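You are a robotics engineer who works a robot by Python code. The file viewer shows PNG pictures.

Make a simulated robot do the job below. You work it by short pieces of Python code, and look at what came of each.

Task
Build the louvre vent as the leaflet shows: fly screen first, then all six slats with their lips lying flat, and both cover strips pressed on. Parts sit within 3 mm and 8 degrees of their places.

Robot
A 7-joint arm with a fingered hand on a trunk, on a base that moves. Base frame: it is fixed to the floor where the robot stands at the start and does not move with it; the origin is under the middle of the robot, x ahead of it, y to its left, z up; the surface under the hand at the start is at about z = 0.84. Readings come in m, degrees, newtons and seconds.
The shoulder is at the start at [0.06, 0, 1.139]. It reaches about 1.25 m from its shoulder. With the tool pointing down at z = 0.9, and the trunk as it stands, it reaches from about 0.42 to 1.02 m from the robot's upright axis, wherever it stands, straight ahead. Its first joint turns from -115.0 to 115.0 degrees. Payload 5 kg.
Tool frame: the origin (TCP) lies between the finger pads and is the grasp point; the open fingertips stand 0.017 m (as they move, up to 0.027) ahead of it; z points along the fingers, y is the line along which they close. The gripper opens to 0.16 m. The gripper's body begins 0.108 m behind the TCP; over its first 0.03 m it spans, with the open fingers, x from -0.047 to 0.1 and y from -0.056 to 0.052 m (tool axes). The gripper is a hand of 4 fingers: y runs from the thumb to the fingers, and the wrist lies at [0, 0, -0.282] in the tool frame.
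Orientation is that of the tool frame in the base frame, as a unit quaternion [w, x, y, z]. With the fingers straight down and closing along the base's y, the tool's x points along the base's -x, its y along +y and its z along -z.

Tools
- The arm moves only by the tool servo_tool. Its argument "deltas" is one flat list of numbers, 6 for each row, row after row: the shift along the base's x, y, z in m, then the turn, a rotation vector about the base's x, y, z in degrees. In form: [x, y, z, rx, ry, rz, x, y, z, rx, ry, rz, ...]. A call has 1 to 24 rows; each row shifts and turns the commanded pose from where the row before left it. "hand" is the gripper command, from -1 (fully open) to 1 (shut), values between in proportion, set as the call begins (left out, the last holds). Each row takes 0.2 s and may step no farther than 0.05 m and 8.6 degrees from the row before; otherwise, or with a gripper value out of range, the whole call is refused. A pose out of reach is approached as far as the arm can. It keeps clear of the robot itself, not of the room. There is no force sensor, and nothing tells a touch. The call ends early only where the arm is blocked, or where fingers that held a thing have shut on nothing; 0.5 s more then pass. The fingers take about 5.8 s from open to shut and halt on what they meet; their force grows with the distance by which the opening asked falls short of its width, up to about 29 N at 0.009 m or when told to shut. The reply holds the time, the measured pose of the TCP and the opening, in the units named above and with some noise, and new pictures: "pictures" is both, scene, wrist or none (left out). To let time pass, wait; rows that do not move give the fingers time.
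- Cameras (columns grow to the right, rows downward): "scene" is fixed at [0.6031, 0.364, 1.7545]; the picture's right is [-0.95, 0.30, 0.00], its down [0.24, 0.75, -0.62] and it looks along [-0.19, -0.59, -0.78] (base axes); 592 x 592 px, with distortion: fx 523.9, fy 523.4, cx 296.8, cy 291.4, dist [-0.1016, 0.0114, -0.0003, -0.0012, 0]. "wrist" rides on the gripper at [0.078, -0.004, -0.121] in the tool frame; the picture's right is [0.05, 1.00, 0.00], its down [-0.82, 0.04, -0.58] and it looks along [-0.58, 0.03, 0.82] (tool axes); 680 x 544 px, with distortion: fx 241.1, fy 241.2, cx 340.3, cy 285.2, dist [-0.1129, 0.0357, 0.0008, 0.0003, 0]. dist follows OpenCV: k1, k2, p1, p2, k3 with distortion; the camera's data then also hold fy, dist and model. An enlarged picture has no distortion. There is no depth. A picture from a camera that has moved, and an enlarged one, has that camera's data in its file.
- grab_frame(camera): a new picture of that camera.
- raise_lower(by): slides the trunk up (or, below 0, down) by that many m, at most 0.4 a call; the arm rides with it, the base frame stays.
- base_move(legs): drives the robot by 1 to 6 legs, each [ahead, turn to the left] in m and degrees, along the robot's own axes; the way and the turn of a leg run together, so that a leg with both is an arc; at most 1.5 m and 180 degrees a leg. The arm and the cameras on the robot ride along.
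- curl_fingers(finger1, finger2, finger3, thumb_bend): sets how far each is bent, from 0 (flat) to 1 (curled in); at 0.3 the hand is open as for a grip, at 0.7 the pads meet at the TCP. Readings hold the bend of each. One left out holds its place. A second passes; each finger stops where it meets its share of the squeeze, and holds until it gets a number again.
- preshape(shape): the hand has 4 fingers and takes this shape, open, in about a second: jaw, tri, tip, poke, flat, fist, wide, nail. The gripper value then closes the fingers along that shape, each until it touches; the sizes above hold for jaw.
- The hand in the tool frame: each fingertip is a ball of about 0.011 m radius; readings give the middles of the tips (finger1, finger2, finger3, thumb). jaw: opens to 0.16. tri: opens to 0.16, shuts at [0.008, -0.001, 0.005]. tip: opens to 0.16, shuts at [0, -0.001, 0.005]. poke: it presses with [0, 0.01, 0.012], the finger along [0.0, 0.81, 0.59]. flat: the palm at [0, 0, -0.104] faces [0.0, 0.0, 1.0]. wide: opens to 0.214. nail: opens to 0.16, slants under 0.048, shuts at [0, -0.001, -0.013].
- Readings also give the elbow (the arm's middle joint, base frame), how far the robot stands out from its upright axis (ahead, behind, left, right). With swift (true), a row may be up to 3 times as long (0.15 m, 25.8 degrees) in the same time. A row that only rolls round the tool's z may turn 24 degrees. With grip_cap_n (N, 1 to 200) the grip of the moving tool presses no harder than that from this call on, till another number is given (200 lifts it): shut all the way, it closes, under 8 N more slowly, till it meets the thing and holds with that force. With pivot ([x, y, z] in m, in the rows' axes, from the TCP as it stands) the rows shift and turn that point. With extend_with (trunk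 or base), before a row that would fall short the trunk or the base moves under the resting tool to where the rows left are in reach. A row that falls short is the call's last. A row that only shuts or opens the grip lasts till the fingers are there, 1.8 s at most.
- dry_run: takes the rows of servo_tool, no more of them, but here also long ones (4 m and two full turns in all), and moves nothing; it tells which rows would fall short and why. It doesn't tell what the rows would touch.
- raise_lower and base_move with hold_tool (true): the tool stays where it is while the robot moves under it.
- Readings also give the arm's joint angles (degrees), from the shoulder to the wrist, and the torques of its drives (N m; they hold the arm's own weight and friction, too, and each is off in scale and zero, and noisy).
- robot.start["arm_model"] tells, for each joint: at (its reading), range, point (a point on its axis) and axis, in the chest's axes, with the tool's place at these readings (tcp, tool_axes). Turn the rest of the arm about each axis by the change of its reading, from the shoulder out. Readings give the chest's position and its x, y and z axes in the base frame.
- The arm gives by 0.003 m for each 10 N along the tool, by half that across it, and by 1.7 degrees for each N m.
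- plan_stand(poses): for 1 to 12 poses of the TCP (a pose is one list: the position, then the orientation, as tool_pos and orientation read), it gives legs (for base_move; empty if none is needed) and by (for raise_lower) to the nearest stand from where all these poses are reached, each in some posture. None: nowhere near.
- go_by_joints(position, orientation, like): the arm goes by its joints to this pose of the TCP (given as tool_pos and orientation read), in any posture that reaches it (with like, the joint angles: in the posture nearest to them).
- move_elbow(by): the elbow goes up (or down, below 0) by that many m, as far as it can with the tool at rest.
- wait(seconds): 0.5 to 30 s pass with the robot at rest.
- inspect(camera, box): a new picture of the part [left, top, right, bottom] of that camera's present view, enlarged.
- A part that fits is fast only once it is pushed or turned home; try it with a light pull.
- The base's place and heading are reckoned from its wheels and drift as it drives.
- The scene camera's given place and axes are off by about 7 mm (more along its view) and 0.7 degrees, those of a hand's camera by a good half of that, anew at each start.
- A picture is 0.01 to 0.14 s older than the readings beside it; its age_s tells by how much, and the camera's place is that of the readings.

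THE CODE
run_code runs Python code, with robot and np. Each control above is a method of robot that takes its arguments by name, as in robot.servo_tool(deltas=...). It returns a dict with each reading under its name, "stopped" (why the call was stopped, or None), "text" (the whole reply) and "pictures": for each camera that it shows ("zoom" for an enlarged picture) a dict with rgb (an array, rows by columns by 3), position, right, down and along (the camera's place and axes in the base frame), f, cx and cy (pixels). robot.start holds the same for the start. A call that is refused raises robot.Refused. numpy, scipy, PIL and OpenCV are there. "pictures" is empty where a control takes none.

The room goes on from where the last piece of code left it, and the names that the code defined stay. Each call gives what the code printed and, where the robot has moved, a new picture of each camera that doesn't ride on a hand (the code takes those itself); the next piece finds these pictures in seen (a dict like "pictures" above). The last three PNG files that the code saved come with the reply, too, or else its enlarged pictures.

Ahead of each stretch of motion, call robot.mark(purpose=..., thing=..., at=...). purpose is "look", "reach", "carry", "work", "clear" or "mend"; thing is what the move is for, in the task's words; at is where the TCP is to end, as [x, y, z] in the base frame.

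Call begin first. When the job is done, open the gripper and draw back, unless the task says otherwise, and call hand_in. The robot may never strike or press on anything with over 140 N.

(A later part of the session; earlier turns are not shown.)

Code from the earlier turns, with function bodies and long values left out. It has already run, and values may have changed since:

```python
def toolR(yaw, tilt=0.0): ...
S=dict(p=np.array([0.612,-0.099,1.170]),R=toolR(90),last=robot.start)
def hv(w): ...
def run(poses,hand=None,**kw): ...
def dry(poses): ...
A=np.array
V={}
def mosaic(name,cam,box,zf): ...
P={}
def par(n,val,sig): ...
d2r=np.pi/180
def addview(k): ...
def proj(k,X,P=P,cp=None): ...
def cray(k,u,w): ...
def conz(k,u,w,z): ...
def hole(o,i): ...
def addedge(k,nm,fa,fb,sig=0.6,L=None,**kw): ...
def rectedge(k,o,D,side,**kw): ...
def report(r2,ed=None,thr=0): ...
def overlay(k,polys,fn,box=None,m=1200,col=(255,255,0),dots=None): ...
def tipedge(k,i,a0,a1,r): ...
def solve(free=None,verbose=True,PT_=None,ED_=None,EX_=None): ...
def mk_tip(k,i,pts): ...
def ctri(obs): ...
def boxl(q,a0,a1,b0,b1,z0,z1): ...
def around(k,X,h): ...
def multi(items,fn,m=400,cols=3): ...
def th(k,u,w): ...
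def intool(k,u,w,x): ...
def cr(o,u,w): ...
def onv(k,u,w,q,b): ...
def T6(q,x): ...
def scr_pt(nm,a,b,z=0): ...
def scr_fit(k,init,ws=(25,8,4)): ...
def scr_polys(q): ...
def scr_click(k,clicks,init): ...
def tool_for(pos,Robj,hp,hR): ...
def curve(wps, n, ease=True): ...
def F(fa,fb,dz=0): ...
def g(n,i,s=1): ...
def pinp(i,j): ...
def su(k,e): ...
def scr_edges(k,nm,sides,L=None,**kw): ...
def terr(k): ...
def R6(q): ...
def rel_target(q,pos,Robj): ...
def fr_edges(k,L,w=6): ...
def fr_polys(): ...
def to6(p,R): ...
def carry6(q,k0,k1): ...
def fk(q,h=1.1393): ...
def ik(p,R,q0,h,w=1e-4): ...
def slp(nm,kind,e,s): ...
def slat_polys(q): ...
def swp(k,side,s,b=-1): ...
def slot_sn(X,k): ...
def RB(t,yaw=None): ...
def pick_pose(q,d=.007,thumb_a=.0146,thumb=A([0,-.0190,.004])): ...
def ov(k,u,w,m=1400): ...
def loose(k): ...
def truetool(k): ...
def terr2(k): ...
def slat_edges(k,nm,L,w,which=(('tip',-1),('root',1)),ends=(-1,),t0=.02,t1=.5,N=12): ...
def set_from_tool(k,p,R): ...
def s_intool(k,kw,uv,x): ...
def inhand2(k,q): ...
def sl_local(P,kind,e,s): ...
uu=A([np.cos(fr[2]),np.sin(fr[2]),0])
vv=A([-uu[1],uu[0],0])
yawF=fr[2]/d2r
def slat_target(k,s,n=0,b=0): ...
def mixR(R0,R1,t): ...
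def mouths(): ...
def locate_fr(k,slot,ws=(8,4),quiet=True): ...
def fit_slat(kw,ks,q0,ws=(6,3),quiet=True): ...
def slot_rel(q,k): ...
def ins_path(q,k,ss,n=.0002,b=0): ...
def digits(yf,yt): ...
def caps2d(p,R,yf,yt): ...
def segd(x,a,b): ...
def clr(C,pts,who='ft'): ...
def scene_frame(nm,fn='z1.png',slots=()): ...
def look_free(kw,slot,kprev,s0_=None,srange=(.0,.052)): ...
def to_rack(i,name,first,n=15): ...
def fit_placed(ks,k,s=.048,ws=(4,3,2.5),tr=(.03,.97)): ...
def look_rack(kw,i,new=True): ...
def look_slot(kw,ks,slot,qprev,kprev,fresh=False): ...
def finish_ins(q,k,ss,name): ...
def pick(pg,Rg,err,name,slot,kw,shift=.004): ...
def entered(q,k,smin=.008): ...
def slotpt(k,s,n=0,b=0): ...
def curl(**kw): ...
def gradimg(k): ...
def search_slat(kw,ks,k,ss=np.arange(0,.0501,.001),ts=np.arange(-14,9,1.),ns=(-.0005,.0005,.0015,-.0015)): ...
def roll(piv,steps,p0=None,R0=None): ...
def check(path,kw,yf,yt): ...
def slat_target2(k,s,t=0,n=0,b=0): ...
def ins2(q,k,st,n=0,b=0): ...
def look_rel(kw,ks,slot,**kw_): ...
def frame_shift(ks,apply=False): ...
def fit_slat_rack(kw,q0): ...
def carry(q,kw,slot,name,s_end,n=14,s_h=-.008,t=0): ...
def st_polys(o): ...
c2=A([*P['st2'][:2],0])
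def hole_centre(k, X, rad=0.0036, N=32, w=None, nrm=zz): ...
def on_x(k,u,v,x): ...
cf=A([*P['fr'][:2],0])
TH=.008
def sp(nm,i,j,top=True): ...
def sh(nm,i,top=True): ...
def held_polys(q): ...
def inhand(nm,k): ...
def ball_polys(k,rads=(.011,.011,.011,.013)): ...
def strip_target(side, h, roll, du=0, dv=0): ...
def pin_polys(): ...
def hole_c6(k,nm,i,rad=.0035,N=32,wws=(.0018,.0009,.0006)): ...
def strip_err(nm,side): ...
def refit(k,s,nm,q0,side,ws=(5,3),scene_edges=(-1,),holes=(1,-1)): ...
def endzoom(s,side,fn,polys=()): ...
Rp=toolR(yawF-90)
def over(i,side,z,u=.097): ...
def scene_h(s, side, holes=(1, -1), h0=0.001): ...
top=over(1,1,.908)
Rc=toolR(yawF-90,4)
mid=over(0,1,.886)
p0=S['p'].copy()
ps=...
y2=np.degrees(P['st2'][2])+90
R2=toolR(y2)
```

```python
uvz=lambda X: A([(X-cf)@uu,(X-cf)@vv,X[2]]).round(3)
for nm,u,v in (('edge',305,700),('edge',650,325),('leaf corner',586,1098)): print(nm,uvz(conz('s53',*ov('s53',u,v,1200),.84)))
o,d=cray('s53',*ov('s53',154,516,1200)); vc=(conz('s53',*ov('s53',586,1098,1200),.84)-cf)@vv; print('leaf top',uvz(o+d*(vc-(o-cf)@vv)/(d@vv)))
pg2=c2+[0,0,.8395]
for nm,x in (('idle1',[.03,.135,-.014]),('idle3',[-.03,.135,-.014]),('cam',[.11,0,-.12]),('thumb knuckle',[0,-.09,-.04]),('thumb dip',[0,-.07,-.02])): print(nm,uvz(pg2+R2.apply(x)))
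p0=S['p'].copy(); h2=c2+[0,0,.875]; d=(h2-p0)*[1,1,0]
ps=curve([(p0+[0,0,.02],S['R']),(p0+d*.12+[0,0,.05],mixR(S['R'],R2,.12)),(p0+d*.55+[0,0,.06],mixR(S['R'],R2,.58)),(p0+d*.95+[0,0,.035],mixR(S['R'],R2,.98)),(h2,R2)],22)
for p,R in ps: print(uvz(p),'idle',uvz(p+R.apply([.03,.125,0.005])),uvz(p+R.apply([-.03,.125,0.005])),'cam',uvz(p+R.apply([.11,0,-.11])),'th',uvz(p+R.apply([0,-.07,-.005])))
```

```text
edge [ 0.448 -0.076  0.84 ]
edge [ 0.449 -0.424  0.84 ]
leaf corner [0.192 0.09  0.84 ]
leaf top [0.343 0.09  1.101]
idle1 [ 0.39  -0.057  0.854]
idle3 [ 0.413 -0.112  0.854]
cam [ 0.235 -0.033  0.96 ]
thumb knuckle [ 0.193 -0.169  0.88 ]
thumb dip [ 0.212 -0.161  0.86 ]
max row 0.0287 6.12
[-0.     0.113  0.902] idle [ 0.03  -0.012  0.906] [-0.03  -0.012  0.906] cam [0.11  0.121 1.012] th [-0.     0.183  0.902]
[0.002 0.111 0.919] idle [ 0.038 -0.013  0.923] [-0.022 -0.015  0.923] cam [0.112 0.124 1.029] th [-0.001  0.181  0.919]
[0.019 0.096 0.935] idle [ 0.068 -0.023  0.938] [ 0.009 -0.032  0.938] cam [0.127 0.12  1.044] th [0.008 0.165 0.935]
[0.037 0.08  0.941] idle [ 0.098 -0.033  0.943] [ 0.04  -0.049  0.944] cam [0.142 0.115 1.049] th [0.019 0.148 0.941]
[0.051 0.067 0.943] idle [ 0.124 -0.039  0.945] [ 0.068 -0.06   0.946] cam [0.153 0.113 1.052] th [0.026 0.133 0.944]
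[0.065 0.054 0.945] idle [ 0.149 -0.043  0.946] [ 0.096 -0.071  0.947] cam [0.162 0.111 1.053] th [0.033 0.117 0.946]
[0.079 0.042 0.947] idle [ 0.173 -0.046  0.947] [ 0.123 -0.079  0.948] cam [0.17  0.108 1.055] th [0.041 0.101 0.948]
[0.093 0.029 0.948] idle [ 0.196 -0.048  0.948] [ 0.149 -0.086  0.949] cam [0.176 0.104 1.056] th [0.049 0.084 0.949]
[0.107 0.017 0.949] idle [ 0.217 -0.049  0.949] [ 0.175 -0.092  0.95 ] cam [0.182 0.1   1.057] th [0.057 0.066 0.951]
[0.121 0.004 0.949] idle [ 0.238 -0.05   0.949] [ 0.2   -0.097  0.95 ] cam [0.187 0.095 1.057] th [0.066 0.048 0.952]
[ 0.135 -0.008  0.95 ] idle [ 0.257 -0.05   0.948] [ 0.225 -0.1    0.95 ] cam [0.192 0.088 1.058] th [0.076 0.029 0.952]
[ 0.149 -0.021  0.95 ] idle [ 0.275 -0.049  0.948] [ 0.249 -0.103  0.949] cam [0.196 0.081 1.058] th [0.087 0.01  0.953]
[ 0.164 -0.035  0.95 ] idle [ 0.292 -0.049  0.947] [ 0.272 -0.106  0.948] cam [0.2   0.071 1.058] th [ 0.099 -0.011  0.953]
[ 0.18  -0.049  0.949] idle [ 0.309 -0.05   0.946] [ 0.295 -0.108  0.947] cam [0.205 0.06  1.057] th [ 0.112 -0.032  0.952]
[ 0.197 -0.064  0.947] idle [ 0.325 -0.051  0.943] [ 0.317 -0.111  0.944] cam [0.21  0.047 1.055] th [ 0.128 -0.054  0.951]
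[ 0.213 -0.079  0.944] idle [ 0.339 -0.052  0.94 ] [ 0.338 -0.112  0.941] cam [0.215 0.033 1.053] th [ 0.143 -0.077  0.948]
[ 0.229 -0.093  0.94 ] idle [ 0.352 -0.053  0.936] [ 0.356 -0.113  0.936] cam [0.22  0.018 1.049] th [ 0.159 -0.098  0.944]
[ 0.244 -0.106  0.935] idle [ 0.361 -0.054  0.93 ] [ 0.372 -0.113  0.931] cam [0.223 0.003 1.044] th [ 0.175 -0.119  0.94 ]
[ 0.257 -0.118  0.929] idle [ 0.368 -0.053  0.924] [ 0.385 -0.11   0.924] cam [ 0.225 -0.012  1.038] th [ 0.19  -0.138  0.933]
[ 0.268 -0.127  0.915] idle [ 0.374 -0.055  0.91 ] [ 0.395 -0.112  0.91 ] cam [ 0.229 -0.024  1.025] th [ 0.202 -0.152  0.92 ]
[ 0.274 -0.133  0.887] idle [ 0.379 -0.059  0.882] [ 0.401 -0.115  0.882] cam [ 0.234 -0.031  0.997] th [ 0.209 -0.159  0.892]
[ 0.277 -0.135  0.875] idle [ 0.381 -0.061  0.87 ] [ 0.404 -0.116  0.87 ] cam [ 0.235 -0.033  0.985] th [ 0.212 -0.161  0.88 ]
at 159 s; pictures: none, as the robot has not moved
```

```python
robot.mark(purpose='reach',thing='second cover strip',at=[float(x) for x in pg2])
r=run([(S['p'].copy(),S['R'])]+ps,hand=hv(.041),grip_cap_n=15)
k='w62'; mosaic(k,'wrist',[130,20,560,440],3); addview(k); loose(k)
overlay(k,st_polys('st2'),'z1.png',m=1200)
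```

```text
t 165.6 stop None pos [0.4656, -0.6652, 0.8753] err mm [ 0.  -0.7  0.3] rot [-0.25 -0.04  0.18] w 0.0403
   q [72.9, 90.8, 26.6, 61.3, -47.1, 37.5, -13.8] tq [0.5, -50.62, 6.37, -8.91, 0.06, -0.15, 0.06]
   tips [[0.0297, 0.1212, -0.012], [0.0001, 0.0311, -0.0119], [-0.0305, 0.1215, -0.0121], [-0.0005, -0.0321, -0.0135]] bend [0.03, 0.64, 0.03, 0.5]
w62 (1383, 1443, 3) 9
at 166 s; pictures: scene, z1.png
```

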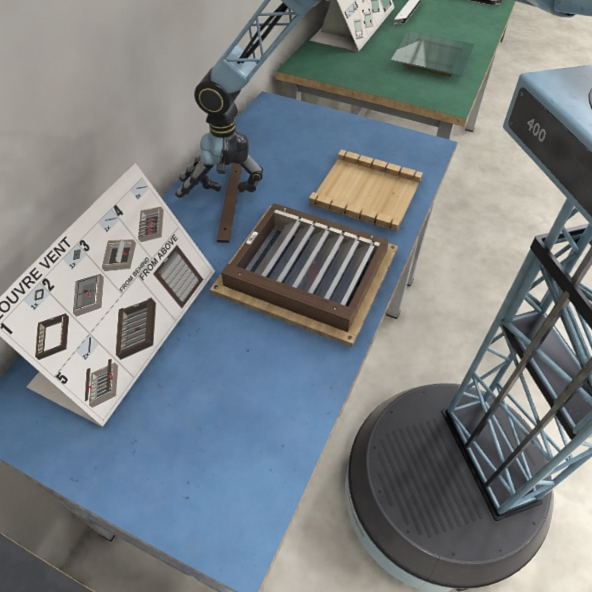

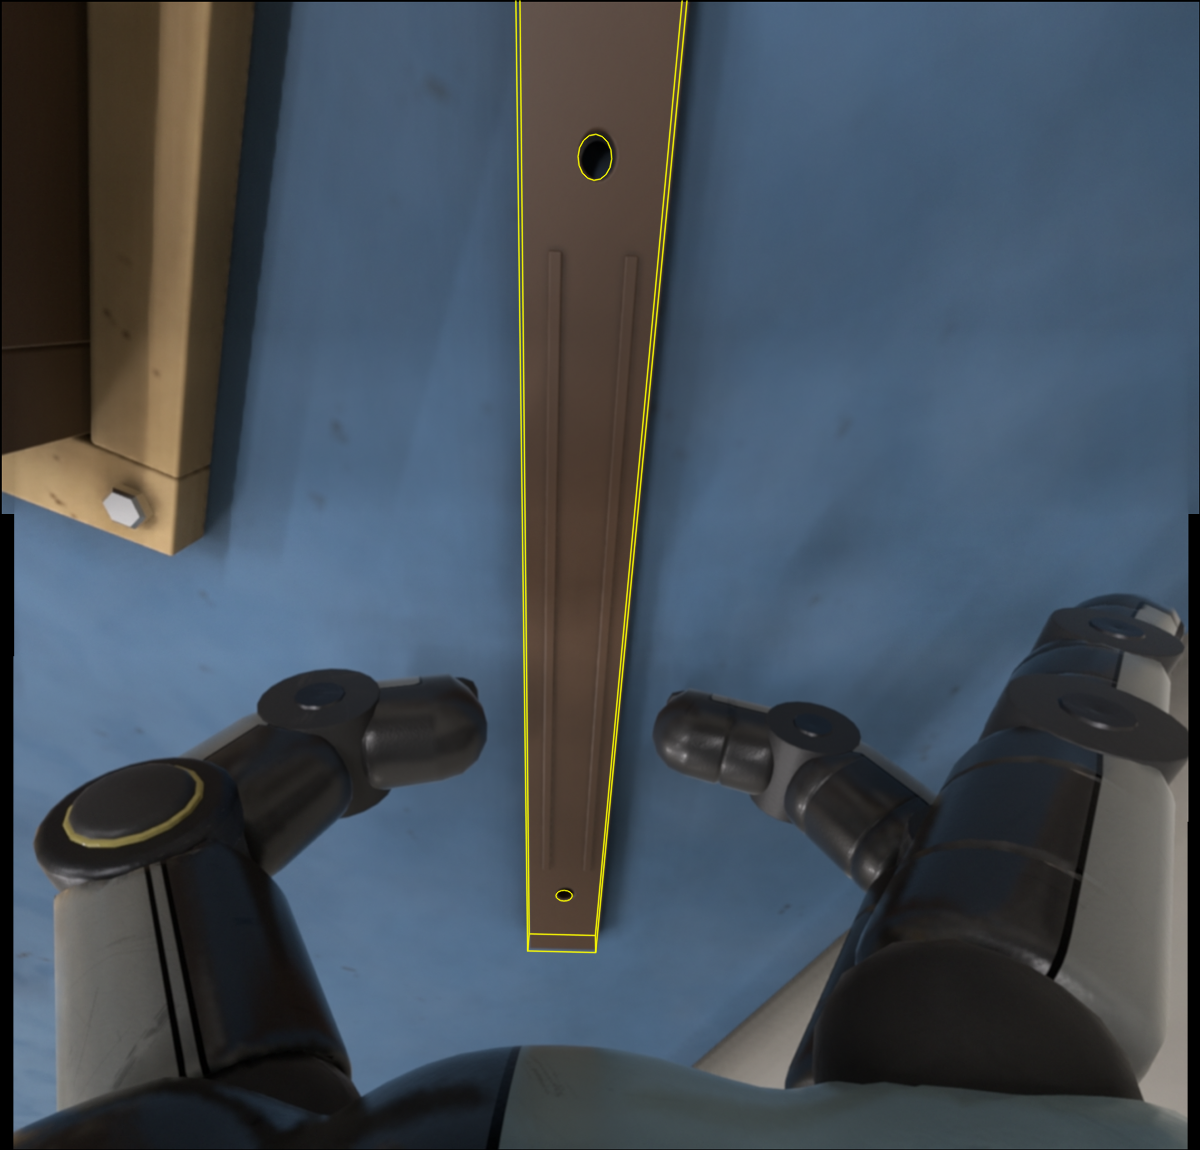

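```python
k='w62'
for w in (10,5):
    L=[]
    rectedge(k,'st2','stD','+v',w=w,N=40,L=L,mode='blue'); rectedge(k,'st2','stD','-v',w=w,N=40,L=L,mode='blue'); rectedge(k,'st2','stD','+u',w=5,N=5,L=L,mode='blue',t0=.15,t1=.85)
    pt=[] if w>5 else [(k,hole('st2',i),hole_centre(k,hole('st2',i)(P)),.7) for i in (1,-1)]
    r1,r2=solve(['n_'+k],False,pt,L,[])
print(r1); report(r2,L,thr=0); terr2(k); print(truetool(k)[0])
P['_t']=A([*c2[:2],P['stD'][2]-TH/2,P['st2'][2]+np.pi,0,0]); inhand('_t',k); P.pop('_t')
mosaic('s54','scene',[215,195,395,335],6); frame_shift('s54'); scene_h('s54',1,h0=.001)
overlay('s54',[],'z1.png',m=1400); endzoom('s54',-1,'z2.png',pin_polys())
```

```text
cost 0.2 n 89
hole r mm 3.3 rms 0.15 32
hole r mm 3.61 rms 0.15 32
cost 0.8 n 93
[array([ 0.5693, -0.692 ]), array([0.1772, 0.0705])]
w62 st2stD+v 39 ends 0.1 -0.1 mean 0.0
w62 st2stD-v 39 ends -0.0 -0.2 mean -0.2
w62 st2stD+u 5 ends -0.1 -0.0 mean -0.1
w62 vis-cmd (u,v,z) mm [-0.7 -0.7  1.6] [ 0.04 -0.31  0.17] read-cmd [ 0.5 -0.5  0.3] cam-cmd [-0.3  0.   0.7]
[ 0.4646 -0.6646  0.8766]
side 1 top [  0.5 -14.3  28.7]
side 1 bot [  0.5 -14.3  36.7]
side -1 top [ 0.4 15.7 28.9]
side -1 bot [ 0.4 15.7 36.9]
axis in tool [ 1.      0.0029 -0.0014]
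s54 (849, 1089, 3) 4
cost 0.9 n 71
cost 1.0 n 75
no edge s54 a
no edge s54 c1
no edge s54 d
cost 0.1 n 34
no edge s54 a
no edge s54 c1
no edge s54 d
cost 0.1 n 35
frame shift u,v mm -0.82 -0.11 yaw -0.002
cost 0.2 n 63
s54 hole 1 r 3.56 rms 0.14 32
s54 hole -1 r 3.55 rms 0.08 32
cost 1.1 n 67
s54 gap at sill pin, head pin, du (mm) [1.33 0.76 0.26] [[-0.9, -0.4], [0.9, 0.2]]
at 166 s; pictures: z1.png, z2.png
```

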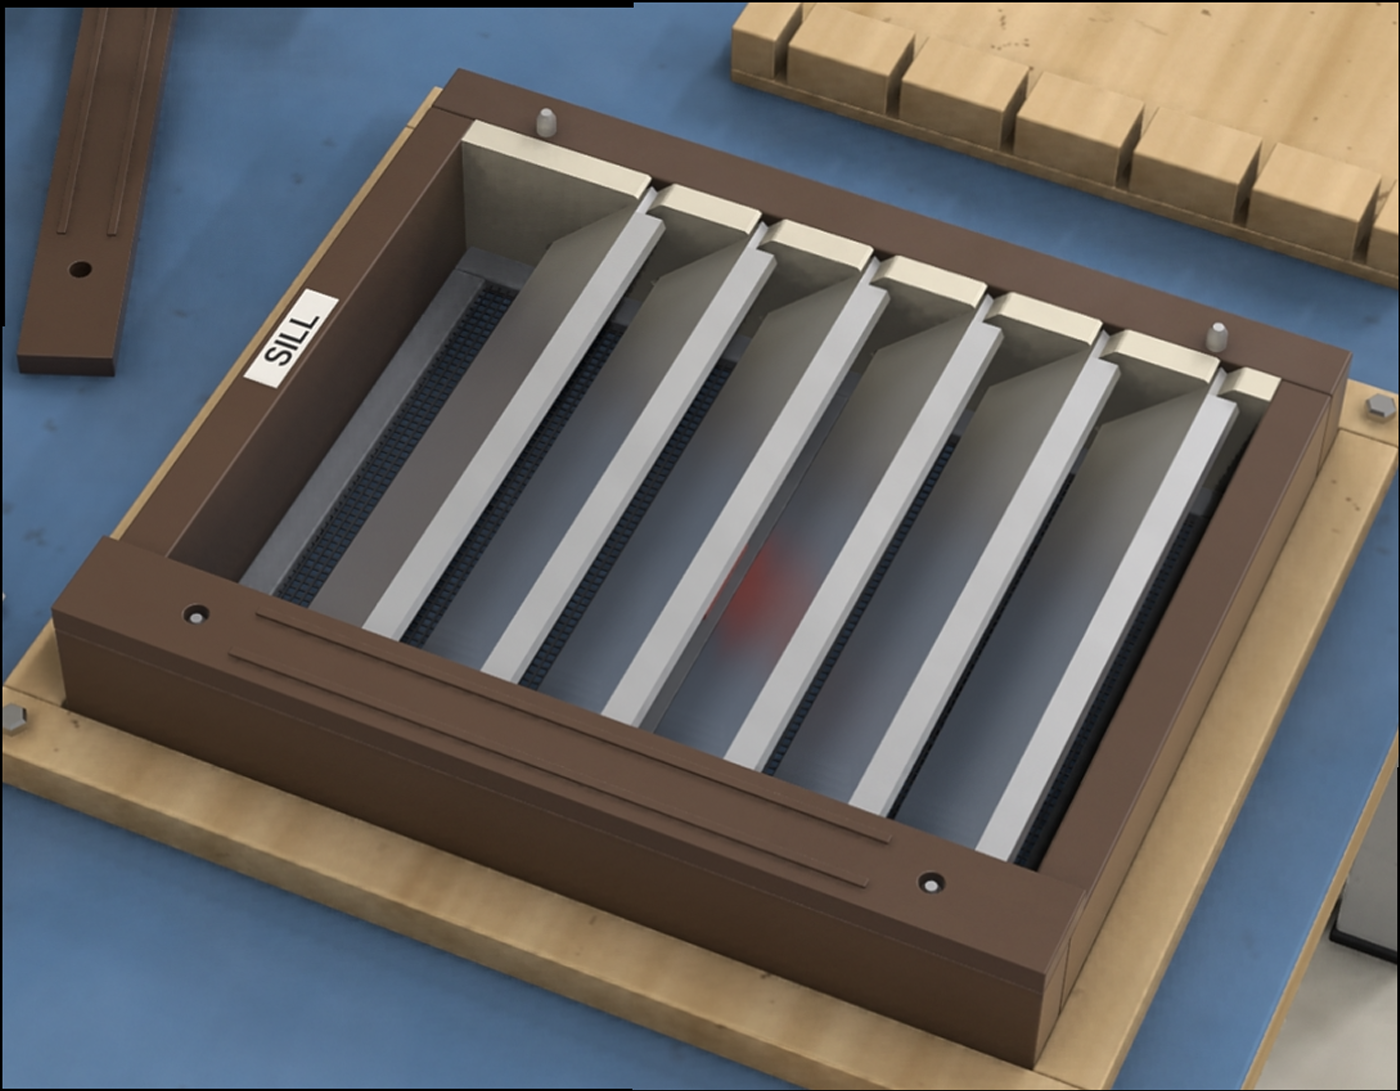

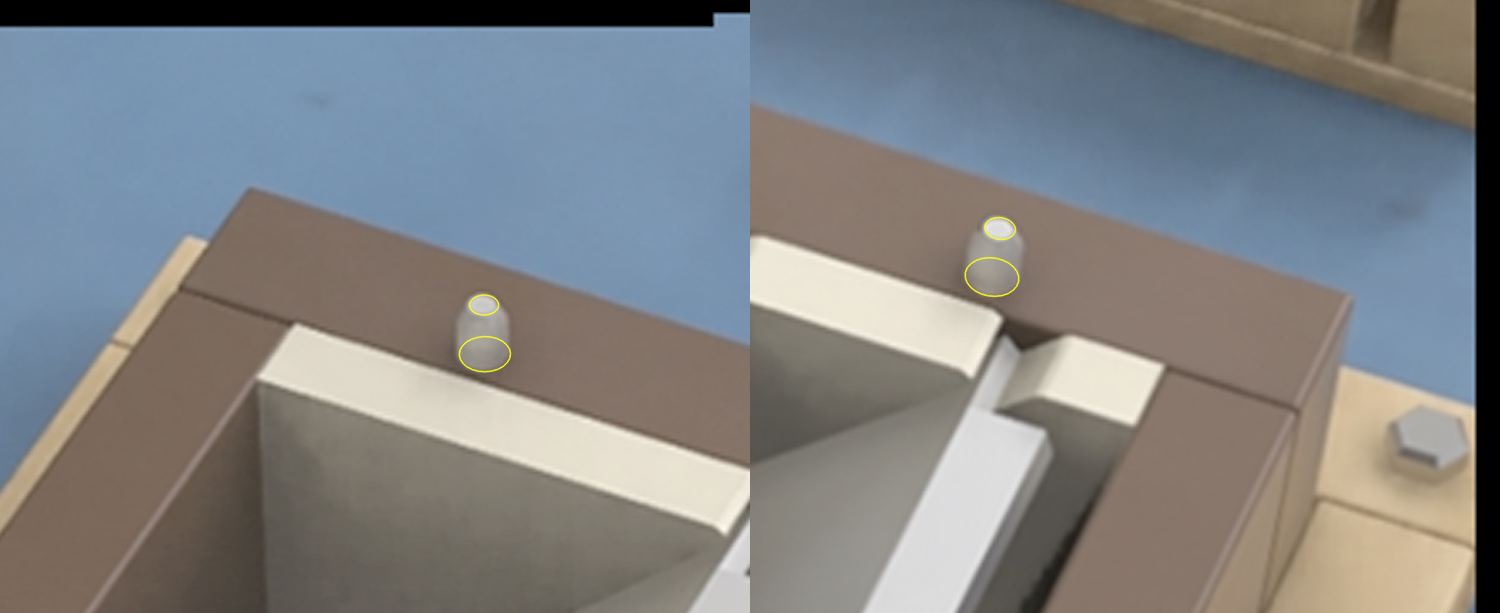

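```python
pg=c2+R2.apply([.0004,.0012,0])+[0,0,.8363]
r=run(curve([(pg+[0,0,.015],R2),(pg,R2)],6))
r=run([(pg,R2)],hand=1.0,grip_cap_n=7)
robot.mark(purpose='carry',thing='second cover strip',at=[float(x) for x in over(0,-1,.893)])
r=run([(pg+[0,0,h],R2) for h in (.004,.010,.015)])
k='w63'; mosaic(k,'wrist',[215,20,445,440],3); par('n_'+k,P['n_w62'],[.001]*3+[.1*d2r]*3)
overlay(k,held_polys(carry6(P['g2'],'w55',k))[:3],'z1.png',m=1200)
mosaic('s55','scene',[170,140,280,250],6); overlay('s55',[],'z2.png',m=1100)
```

```text
max row 0.0097 0.0
t 166.9 stop None pos [0.4659, -0.6639, 0.838] err mm [-0.9  0.7  1.7] rot [-0.19 -0.13  0.09] w 0.0406
   q [72.3, 95.2, 27.3, 56.3, -47.9, 37.9, -14.8] tq [0.44, -48.71, 5.84, -7.64, 0.0, -0.08, 0.06]
   tips [[0.0297, 0.1212, -0.012], [0.0001, 0.0311, -0.0119], [-0.0305, 0.1215, -0.0121], [-0.0005, -0.0321, -0.0135]] bend [0.03, 0.64, 0.03, 0.5]
t 168.7 stop None pos [0.468, -0.6646, 0.8398] err mm [ 1.2 -0.   3.5] rot [-0.55 -0.81  0.18] w 0.0249
   q [72.5, 95.0, 27.3, 56.9, -48.0, 36.8, -14.7] tq [2.05, -46.15, 4.19, -6.73, -0.2, 1.33, 0.06]
   tips [[0.0303, 0.1162, -0.0084], [0.0003, 0.0227, -0.0118], [-0.0303, 0.1163, -0.0081], [0.0004, -0.0269, -0.0144]] bend [0.09, 0.7, 0.1, 0.53]
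t 169.8 stop None pos [0.4647, -0.6642, 0.8522] err mm [-2.1  0.4  0.9] rot [-0.21 -0.29  0.25] w 0.0212
   q [72.5, 93.3, 26.9, 58.6, -47.7, 37.4, -14.2] tq [0.06, -50.87, 7.02, -9.23, 0.13, -0.04, 0.02]
   tips [[0.0299, 0.0979, 0.0029], [0.0003, 0.0205, -0.0124], [-0.0303, 0.0973, 0.0025], [-0.0004, -0.0264, -0.0127]] bend [0.24, 0.71, 0.24, 0.54]
w63 (1371, 783, 3) 6
s55 (673, 674, 3) 4
at 170 s; pictures: scene, z1.png, z2.png
```

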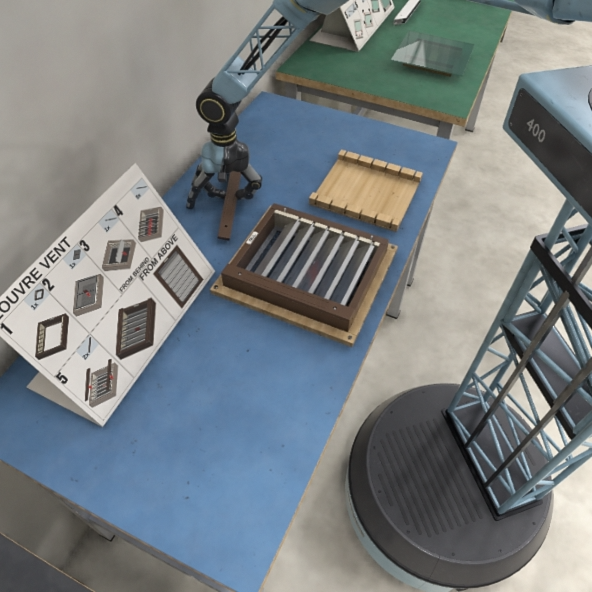

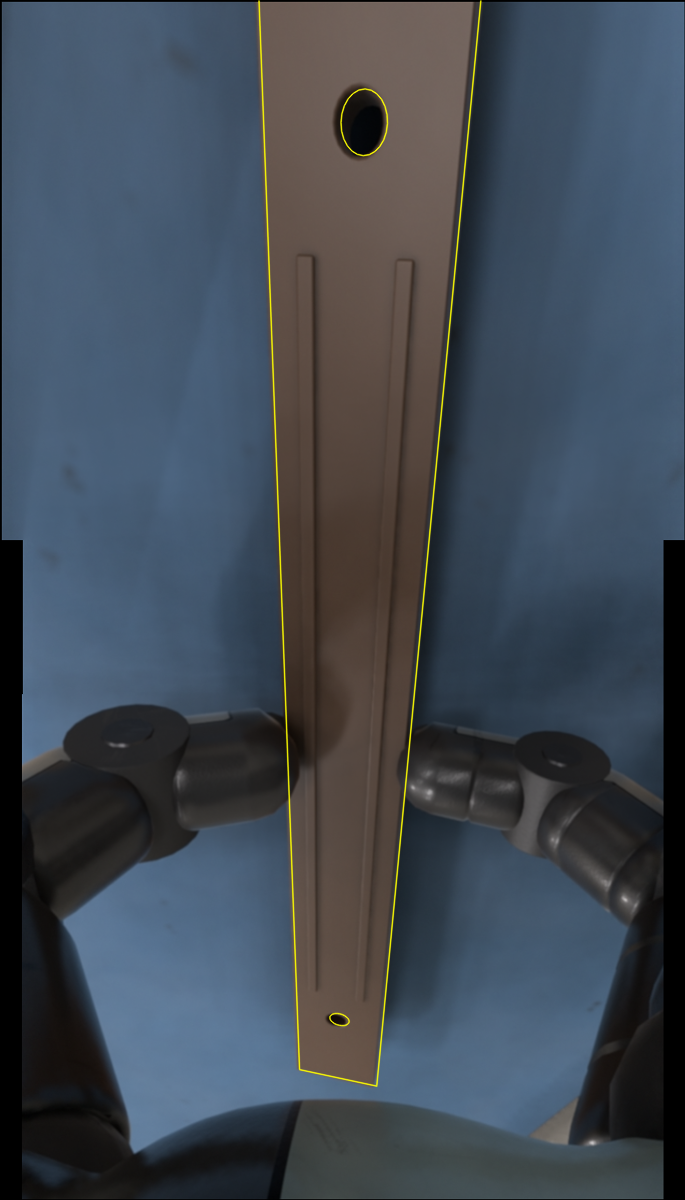

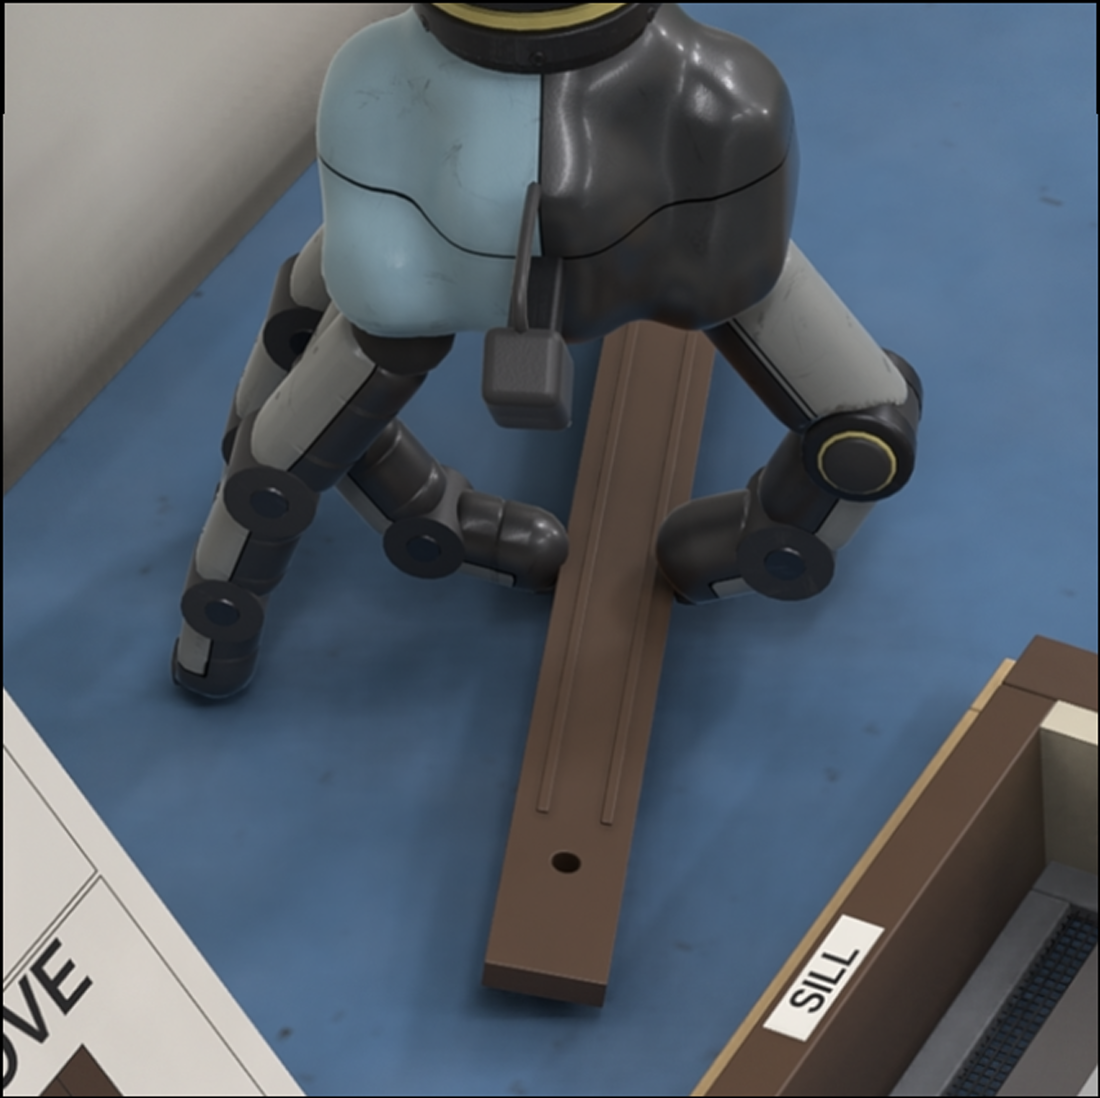

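```python
r=run([(pg+[0,0,h],R2) for h in (.017,.019)],grip_cap_n=12)
r=curl(finger1=0.0,finger3=0.0)
k='w64'; mosaic(k,'wrist',[215,20,445,440],3); par('n_'+k,P['n_w62'],[.0015]*3+[.15*d2r]*3)
mosaic('s56','scene',[170,140,280,250],6)
overlay(k,held_polys(carry6(P['g2'],'w55',k))[:3],'z1.png',m=1200); overlay('s56',held_polys(carry6(P['g2'],'w55',k))[:3],'z2.png',m=1000)
```

```text
t 170.9 stop None pos [0.4652, -0.6647, 0.8561] err mm [-1.6 -0.1  0.8] rot [-0.28 -0.2   0.25] w 0.0201
   q [72.5, 92.9, 26.8, 59.1, -47.6, 37.4, -14.0] tq [0.19, -51.47, 7.21, -9.11, 0.11, 0.01, -0.04]
   tips [[0.0295, 0.0955, 0.004], [-0.0004, 0.0206, -0.0107], [-0.0296, 0.0952, 0.0048], [0.0002, -0.0252, -0.0134]] bend [0.26, 0.7, 0.27, 0.55]
t 171.8 stop None pos [0.4652, -0.6646, 0.8559] err mm [-1.6 -0.   0.6] rot [-0.28 -0.2   0.25] w 0.1271
   q [72.5, 92.9, 26.8, 59.1, -47.6, 37.4, -14.0] tq [0.66, -51.77, 6.81, -9.13, -0.01, -0.16, -0.03]
   tips [[0.0298, 0.1145, -0.0058], [-0.0004, 0.0206, -0.0107], [-0.0302, 0.1133, -0.0066], [0.0002, -0.0252, -0.0134]] bend [0.12, 0.7, 0.12, 0.55]
w64 (1371, 783, 3) 6
s56 (673, 674, 3) 4
at 172 s; pictures: scene, z1.png, z2.png
```

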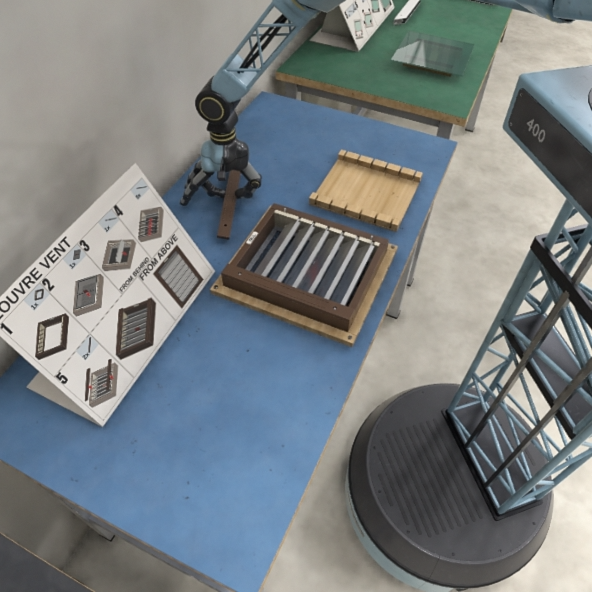

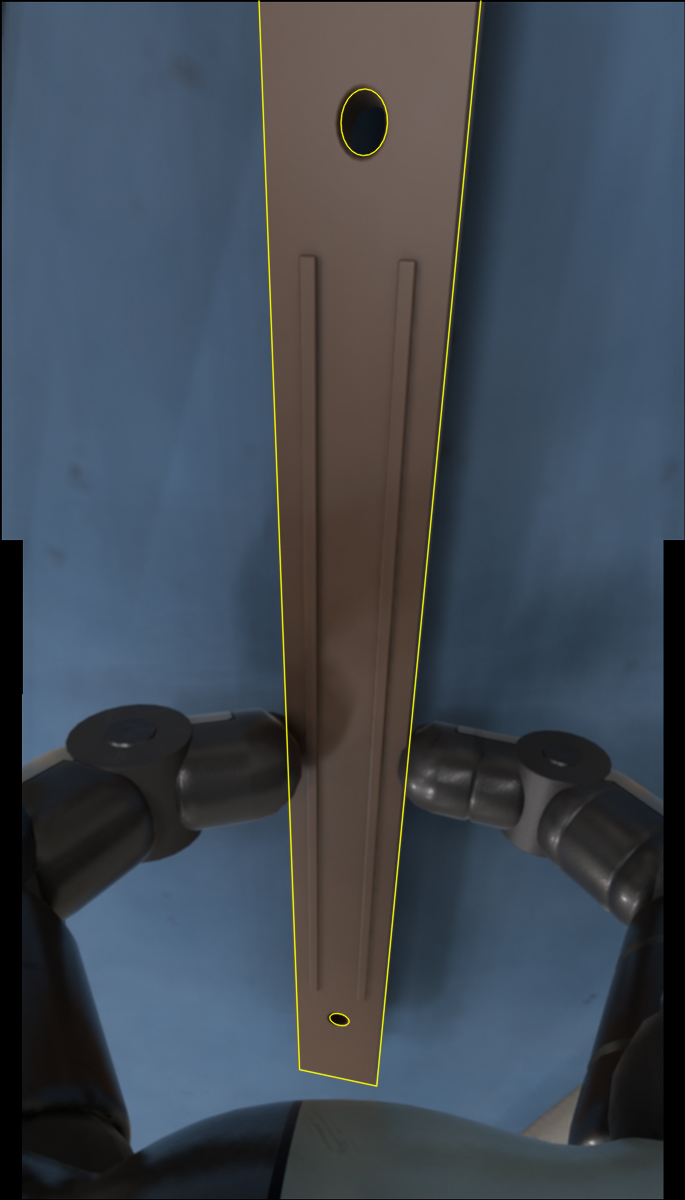

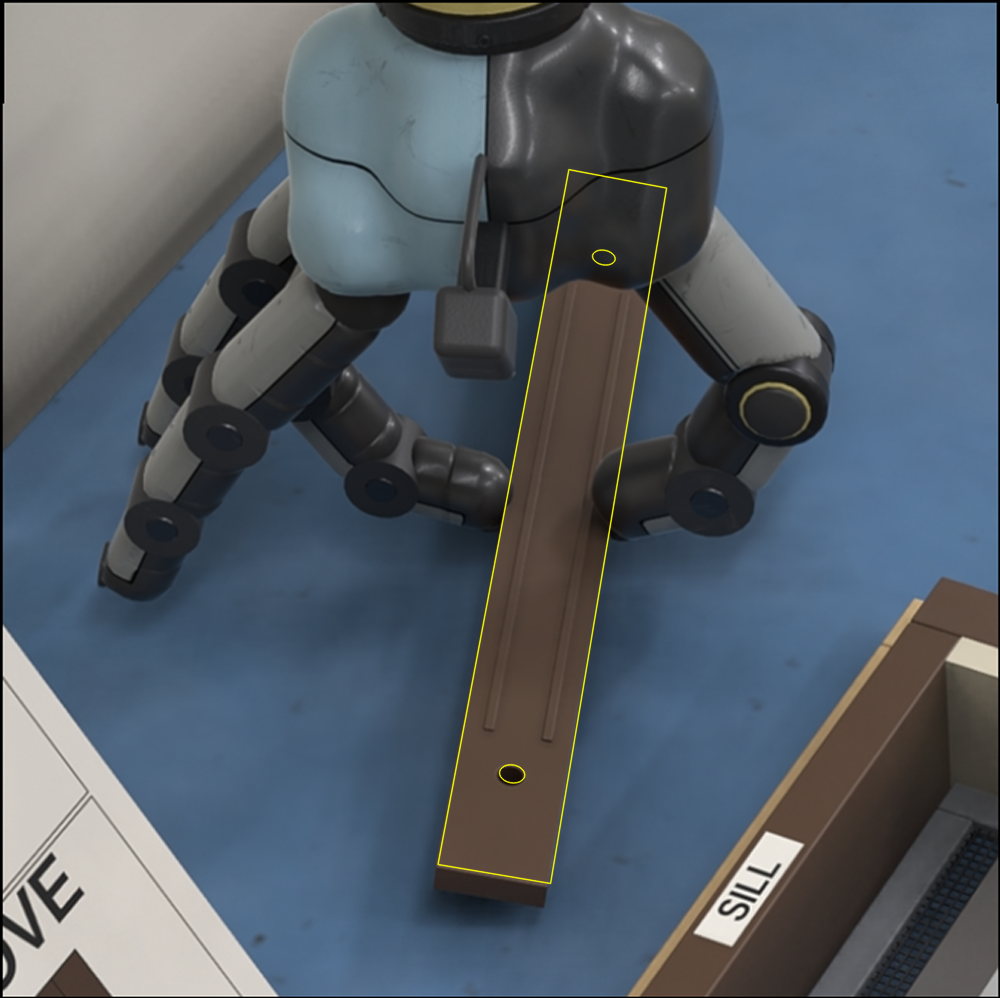

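```python
q=carry6(P['g2'],'w55','w64'); print(q[:3],q[3:]/d2r)
# same in-hand pose as strip 1: reuse its command-to-strip relation from the near rail
def cmd_for(pos,Ro,qref,k): 
    dR=Ro*R6(qref).inv(); return A(pos)+dR.apply(V[k]['cp']-qref[:3]),dR*V[k]['cR']
pt_,Rt=cmd_for(*strip_target(-1,.015,-6),P['g2'],'w55'); print(pt_,Rt.as_matrix().round(3))
robot.mark(purpose='carry',thing='second cover strip',at=[float(x) for x in pt_-[0,0,.012]])
p0=S['p'].copy(); d=(pt_-p0)*[1,1,0]
ps=curve([(p0+d*.01+[0,0,.03],mixR(S['R'],Rt,.03)),(p0+d*.15+[0,0,.066],mixR(S['R'],Rt,.22)),(p0+d*.55+[0,0,.072],mixR(S['R'],Rt,.66)),(p0+d*.92+[0,0,.066],mixR(S['R'],Rt,.98)),(pt_,Rt)],24)
for p,R in ps[::2]: print(uvz(p),'ends',uvz(p+R.apply([.148,0,0.005])),uvz(p+R.apply([-.148,0,0.005])),'thumb',uvz(p+R.apply([0,-.06,-.007])))
r=dry(ps)
if 'every row' in r['text']:
    r=run(ps)
    k='w65'; mosaic(k,'wrist',[130,20,560,440],3); par('n_'+k,P['n_w55'],[.003]*3+[.3*d2r]*3)
    mosaic('s57','scene',[255,185,400,270],6)
    overlay(k,held_polys(carry6(P['g2'],'w55',k))[:3]+fr_polys()+pin_polys(),'z1.png',m=1200); overlay('s57',held_polys(carry6(P['g2'],'w55',k))[:3],'z2.png',m=1400)
```

```text
[ 0.4641 -0.6637  0.8581] [ 70.9926 -11.1926   0.0342]
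[ 0.2731 -0.4669  0.9049] [[ 0.751 -0.658  0.059]
 [-0.661 -0.747  0.069]
 [-0.001 -0.091 -0.996]]
max row 0.0197 5.29
[ 0.277 -0.134  0.866] ends [0.224 0.004 0.861] [ 0.33  -0.273  0.861] thumb [ 0.221 -0.156  0.873]
[ 0.268 -0.134  0.9  ] ends [0.234 0.01  0.896] [ 0.302 -0.278  0.894] thumb [ 0.21  -0.148  0.907]
[ 0.247 -0.132  0.918] ends [0.24  0.016 0.915] [ 0.254 -0.28   0.911] thumb [ 0.187 -0.135  0.926]
[ 0.226 -0.131  0.923] ends [0.246 0.016 0.92 ] [ 0.205 -0.277  0.915] thumb [ 0.166 -0.122  0.931]
[ 0.203 -0.129  0.925] ends [0.25  0.012 0.923] [ 0.156 -0.269  0.916] thumb [ 0.147 -0.11   0.933]
[ 0.18  -0.127  0.926] ends [0.252 0.002 0.925] [ 0.108 -0.256  0.918] thumb [ 0.128 -0.098  0.936]
[ 0.156 -0.125  0.927] ends [ 0.25  -0.011  0.925] [ 0.061 -0.239  0.919] thumb [ 0.11  -0.088  0.937]
[ 0.13  -0.123  0.927] ends [ 0.244 -0.028  0.925] [ 0.016 -0.218  0.919] thumb [ 0.092 -0.078  0.938]
[ 0.104 -0.121  0.927] ends [ 0.233 -0.049  0.925] [-0.026 -0.193  0.92 ] thumb [ 0.075 -0.07   0.938]
[ 0.076 -0.119  0.926] ends [ 0.216 -0.072  0.923] [-0.064 -0.166  0.919] thumb [ 0.057 -0.063  0.938]
[ 0.044 -0.117  0.923] ends [ 0.191 -0.096  0.919] [-0.102 -0.137  0.918] thumb [ 0.036 -0.058  0.936]
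[ 0.009 -0.114  0.912] ends [ 0.157 -0.112  0.907] [-0.139 -0.116  0.907] thumb [ 0.009 -0.055  0.924]
every row is in reach
fingertips at the last pose, as now bent (base frame): [[0.22, -0.572, 0.902], [0.258, -0.483, 0.915], [0.175, -0.532, 0.902], [0.288, -0.449, 0.921]]
t 177.0 stop None pos [0.2707, -0.4661, 0.906] err mm [-2.4  0.8  1.1] rot [-0.1   0.34  0.01] w 0.1291
   q [72.3, 73.9, 4.6, 107.6, -10.1, 1.3, 70.7] tq [0.06, -44.03, 1.46, -2.53, -0.05, 0.09, 0.05]
   tips [[0.0295, 0.1155, -0.0081], [-0.0004, 0.0206, -0.0107], [-0.0297, 0.1149, -0.0081], [0.0002, -0.0252, -0.0134]] bend [0.1, 0.7, 0.1, 0.55]
w65 (1383, 1443, 3) 9
s57 (599, 877, 3) 2
at 177 s; pictures: scene, z1.png, z2.png
```

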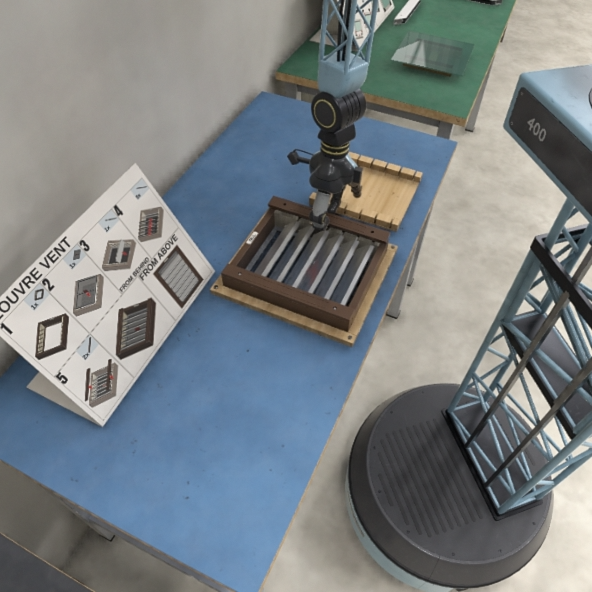

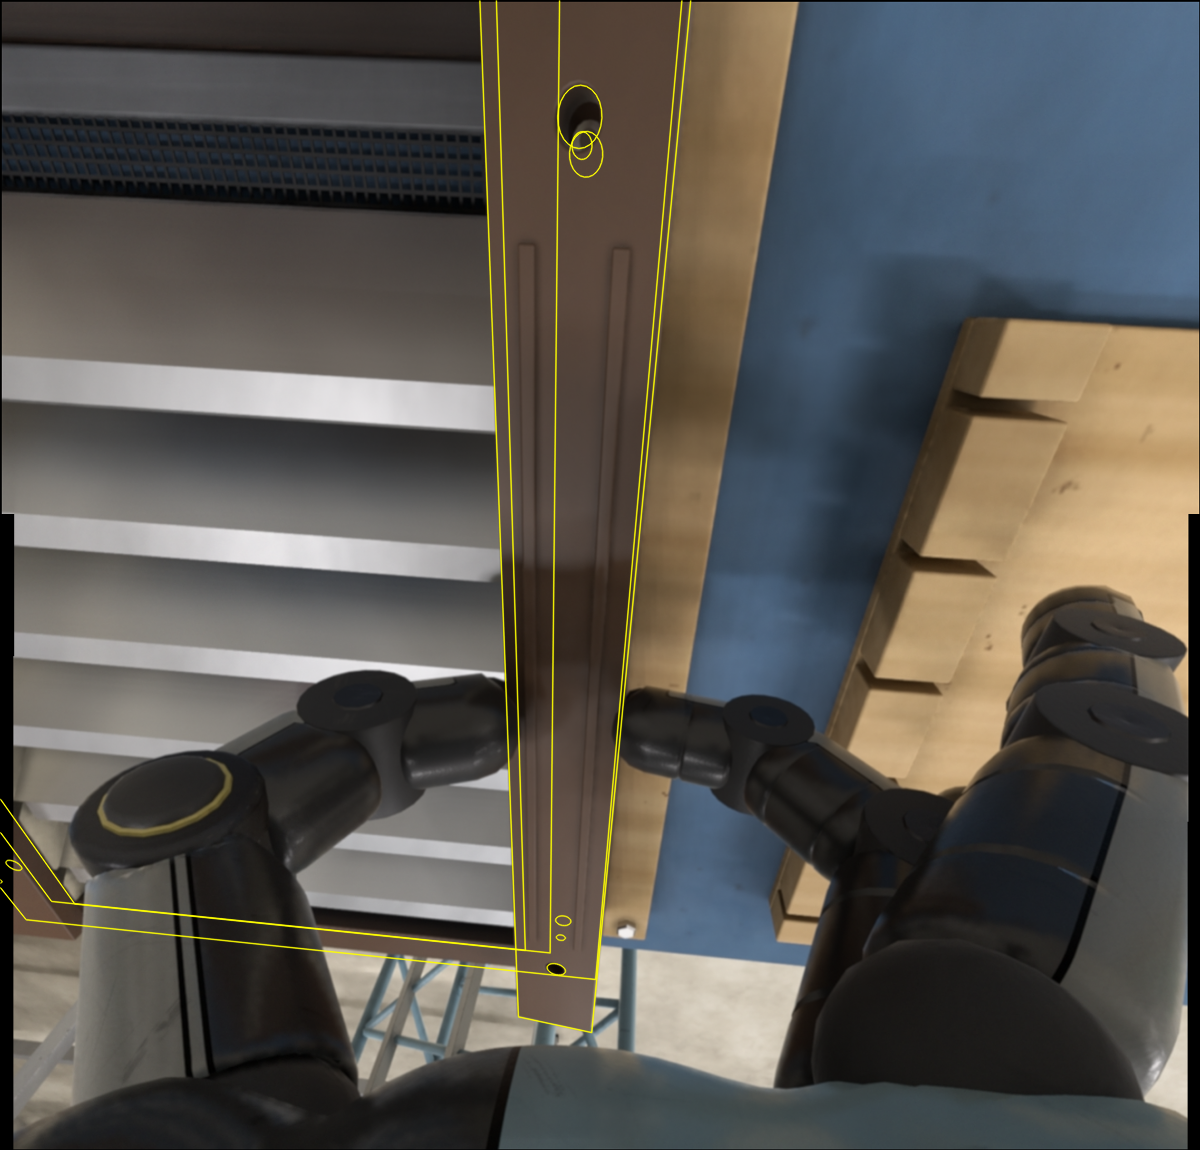

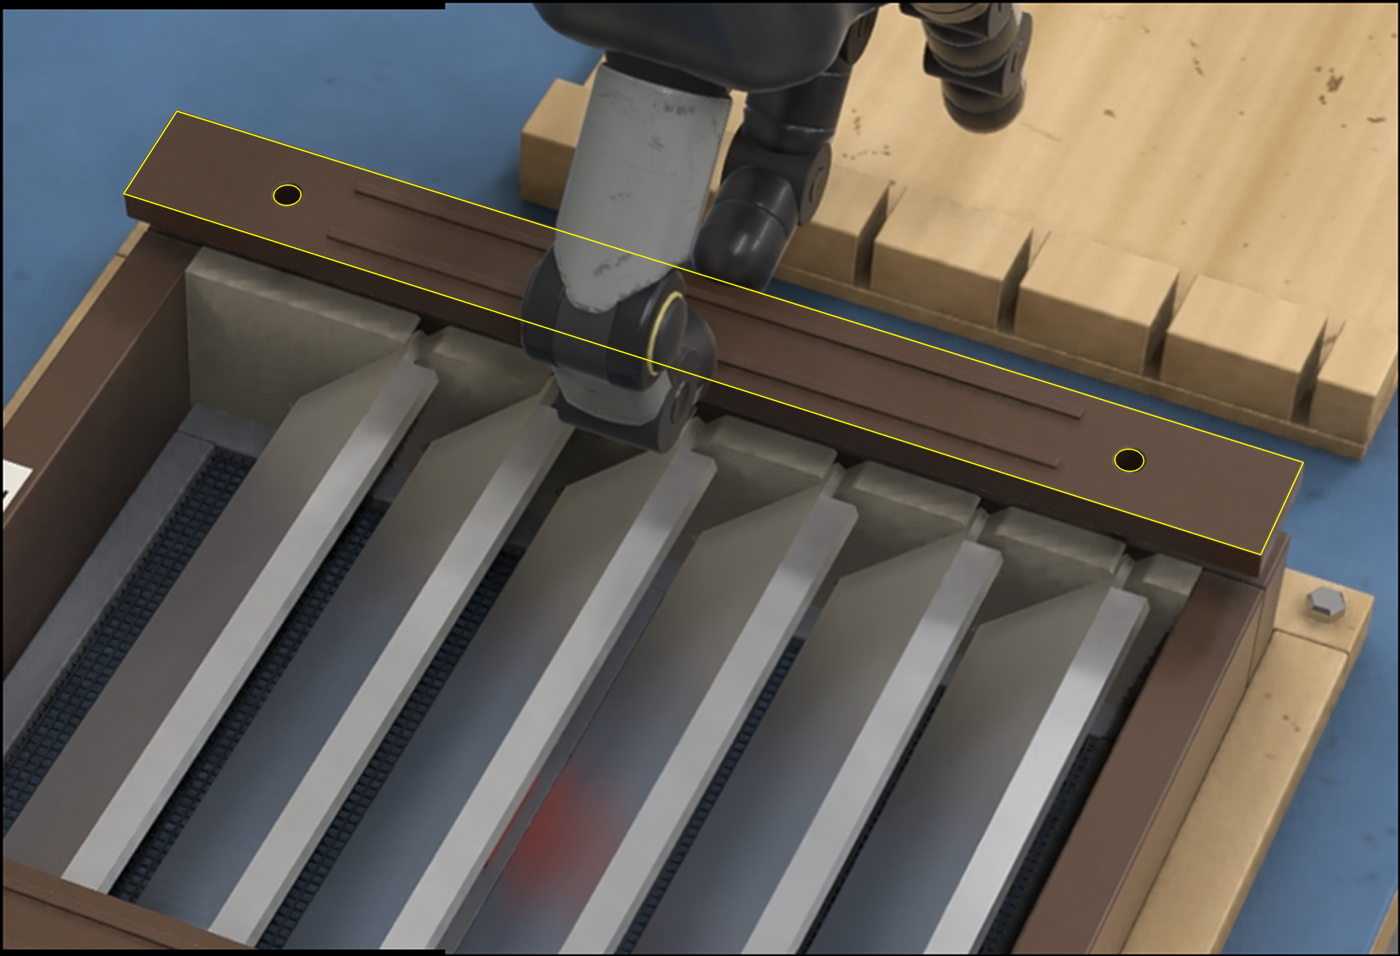

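```python
def refit2(k,s,nm,q0,ws=(5,3),extra=()):
    par(nm,q0,[.01]*3+[.1]*3)
    for w in ws:
        L=[]
        for j in (1,-1): addedge(k,'e%d'%j,sp(nm,-1,j),sp(nm,1,j),L=L,w=w if j>0 else 2.5,N=40,sig=.6 if j>0 else 1.5)
        addedge(k,'end',sp(nm,-1,-1),sp(nm,-1,1),L=L,w=4,N=5,t0=.1,t1=.9)
        rectedge(k,'fr','frD','-u',w=w,N=20,L=L,t0=.16,t1=.44)
        addedge(k,'hi',F(g('frI',0,-1),g('frI',2,-1)),F(g('frI',0,-1),g('frI',2)),w=w,N=20,L=L,t0=.1,t1=.43)
        if w<5: addedge(s,'e-',sp(nm,-1,-1),sp(nm,1,-1),L=L,w=3,N=60)
        pt=[(kk,sh(nm,i),hole_c6(kk,nm,i),sg) for i in (1,-1) for kk,sg in ((k,1),(s,.5))]+list(extra)
        r1,r2=solve([nm,'n_'+k],False,pt,L,[])
    print(np.round(r1,1).tolist()); report(r2,L,thr=1); terr2(k); strip_err(nm,-1)
refit2('w65','s57','g5',carry6(P['g2'],'w55','w65'))
mosaic('w66','wrist',[275,15,388,105],6); addview('w66'); P['n_w66']=P['n_w65'].copy()
c=proj('w66',sh('g5',1)(P))[0]; bx=[c[0]-130,c[1]-130,c[0]+130,c[1]+130]
overlay('w66',[],'z1.png',box=bx,m=800); overlay('w66',held_polys(P['g5'])+pin_polys(),'z2.png',box=bx,m=800)
```

```text
w65 hole 1 r 3.66 rms 0.19 32
s57 hole 1 r 3.53 rms 0.08 32
w65 hole -1 r 3.37 rms 0.18 32
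s57 hole -1 r 3.54 rms 0.1 32
cost 0.7 n 119
w65 hole 1 r 3.67 rms 0.19 32
s57 hole 1 r 3.51 rms 0.09 32
w65 hole -1 r 3.36 rms 0.18 32
s57 hole -1 r 3.53 rms 0.1 32
cost 0.8 n 176
[[-0.0, 0.0], [-0.1, 0.1], [0.1, -0.1], [0.1, -0.1]]
w65 vis-cmd (u,v,z) mm [-0.1 -0.7  0.7] [-0.07  0.57 -0.16] read-cmd [-2.3 -1.   1.1] cam-cmd [-1.2 -1.4 -0. ]
hole 1 lower mouth - pin foot (u,v,z) mm [ 0.6 -0.9 13.6]
hole -1 lower mouth - pin foot (u,v,z) mm [ 0.3  0.3 15.1]
yaw,roll,pitch [-0.29 -6.43  0.39]
w66 (636, 794, 3) 1
at 177 s; pictures: z1.png, z2.png
```

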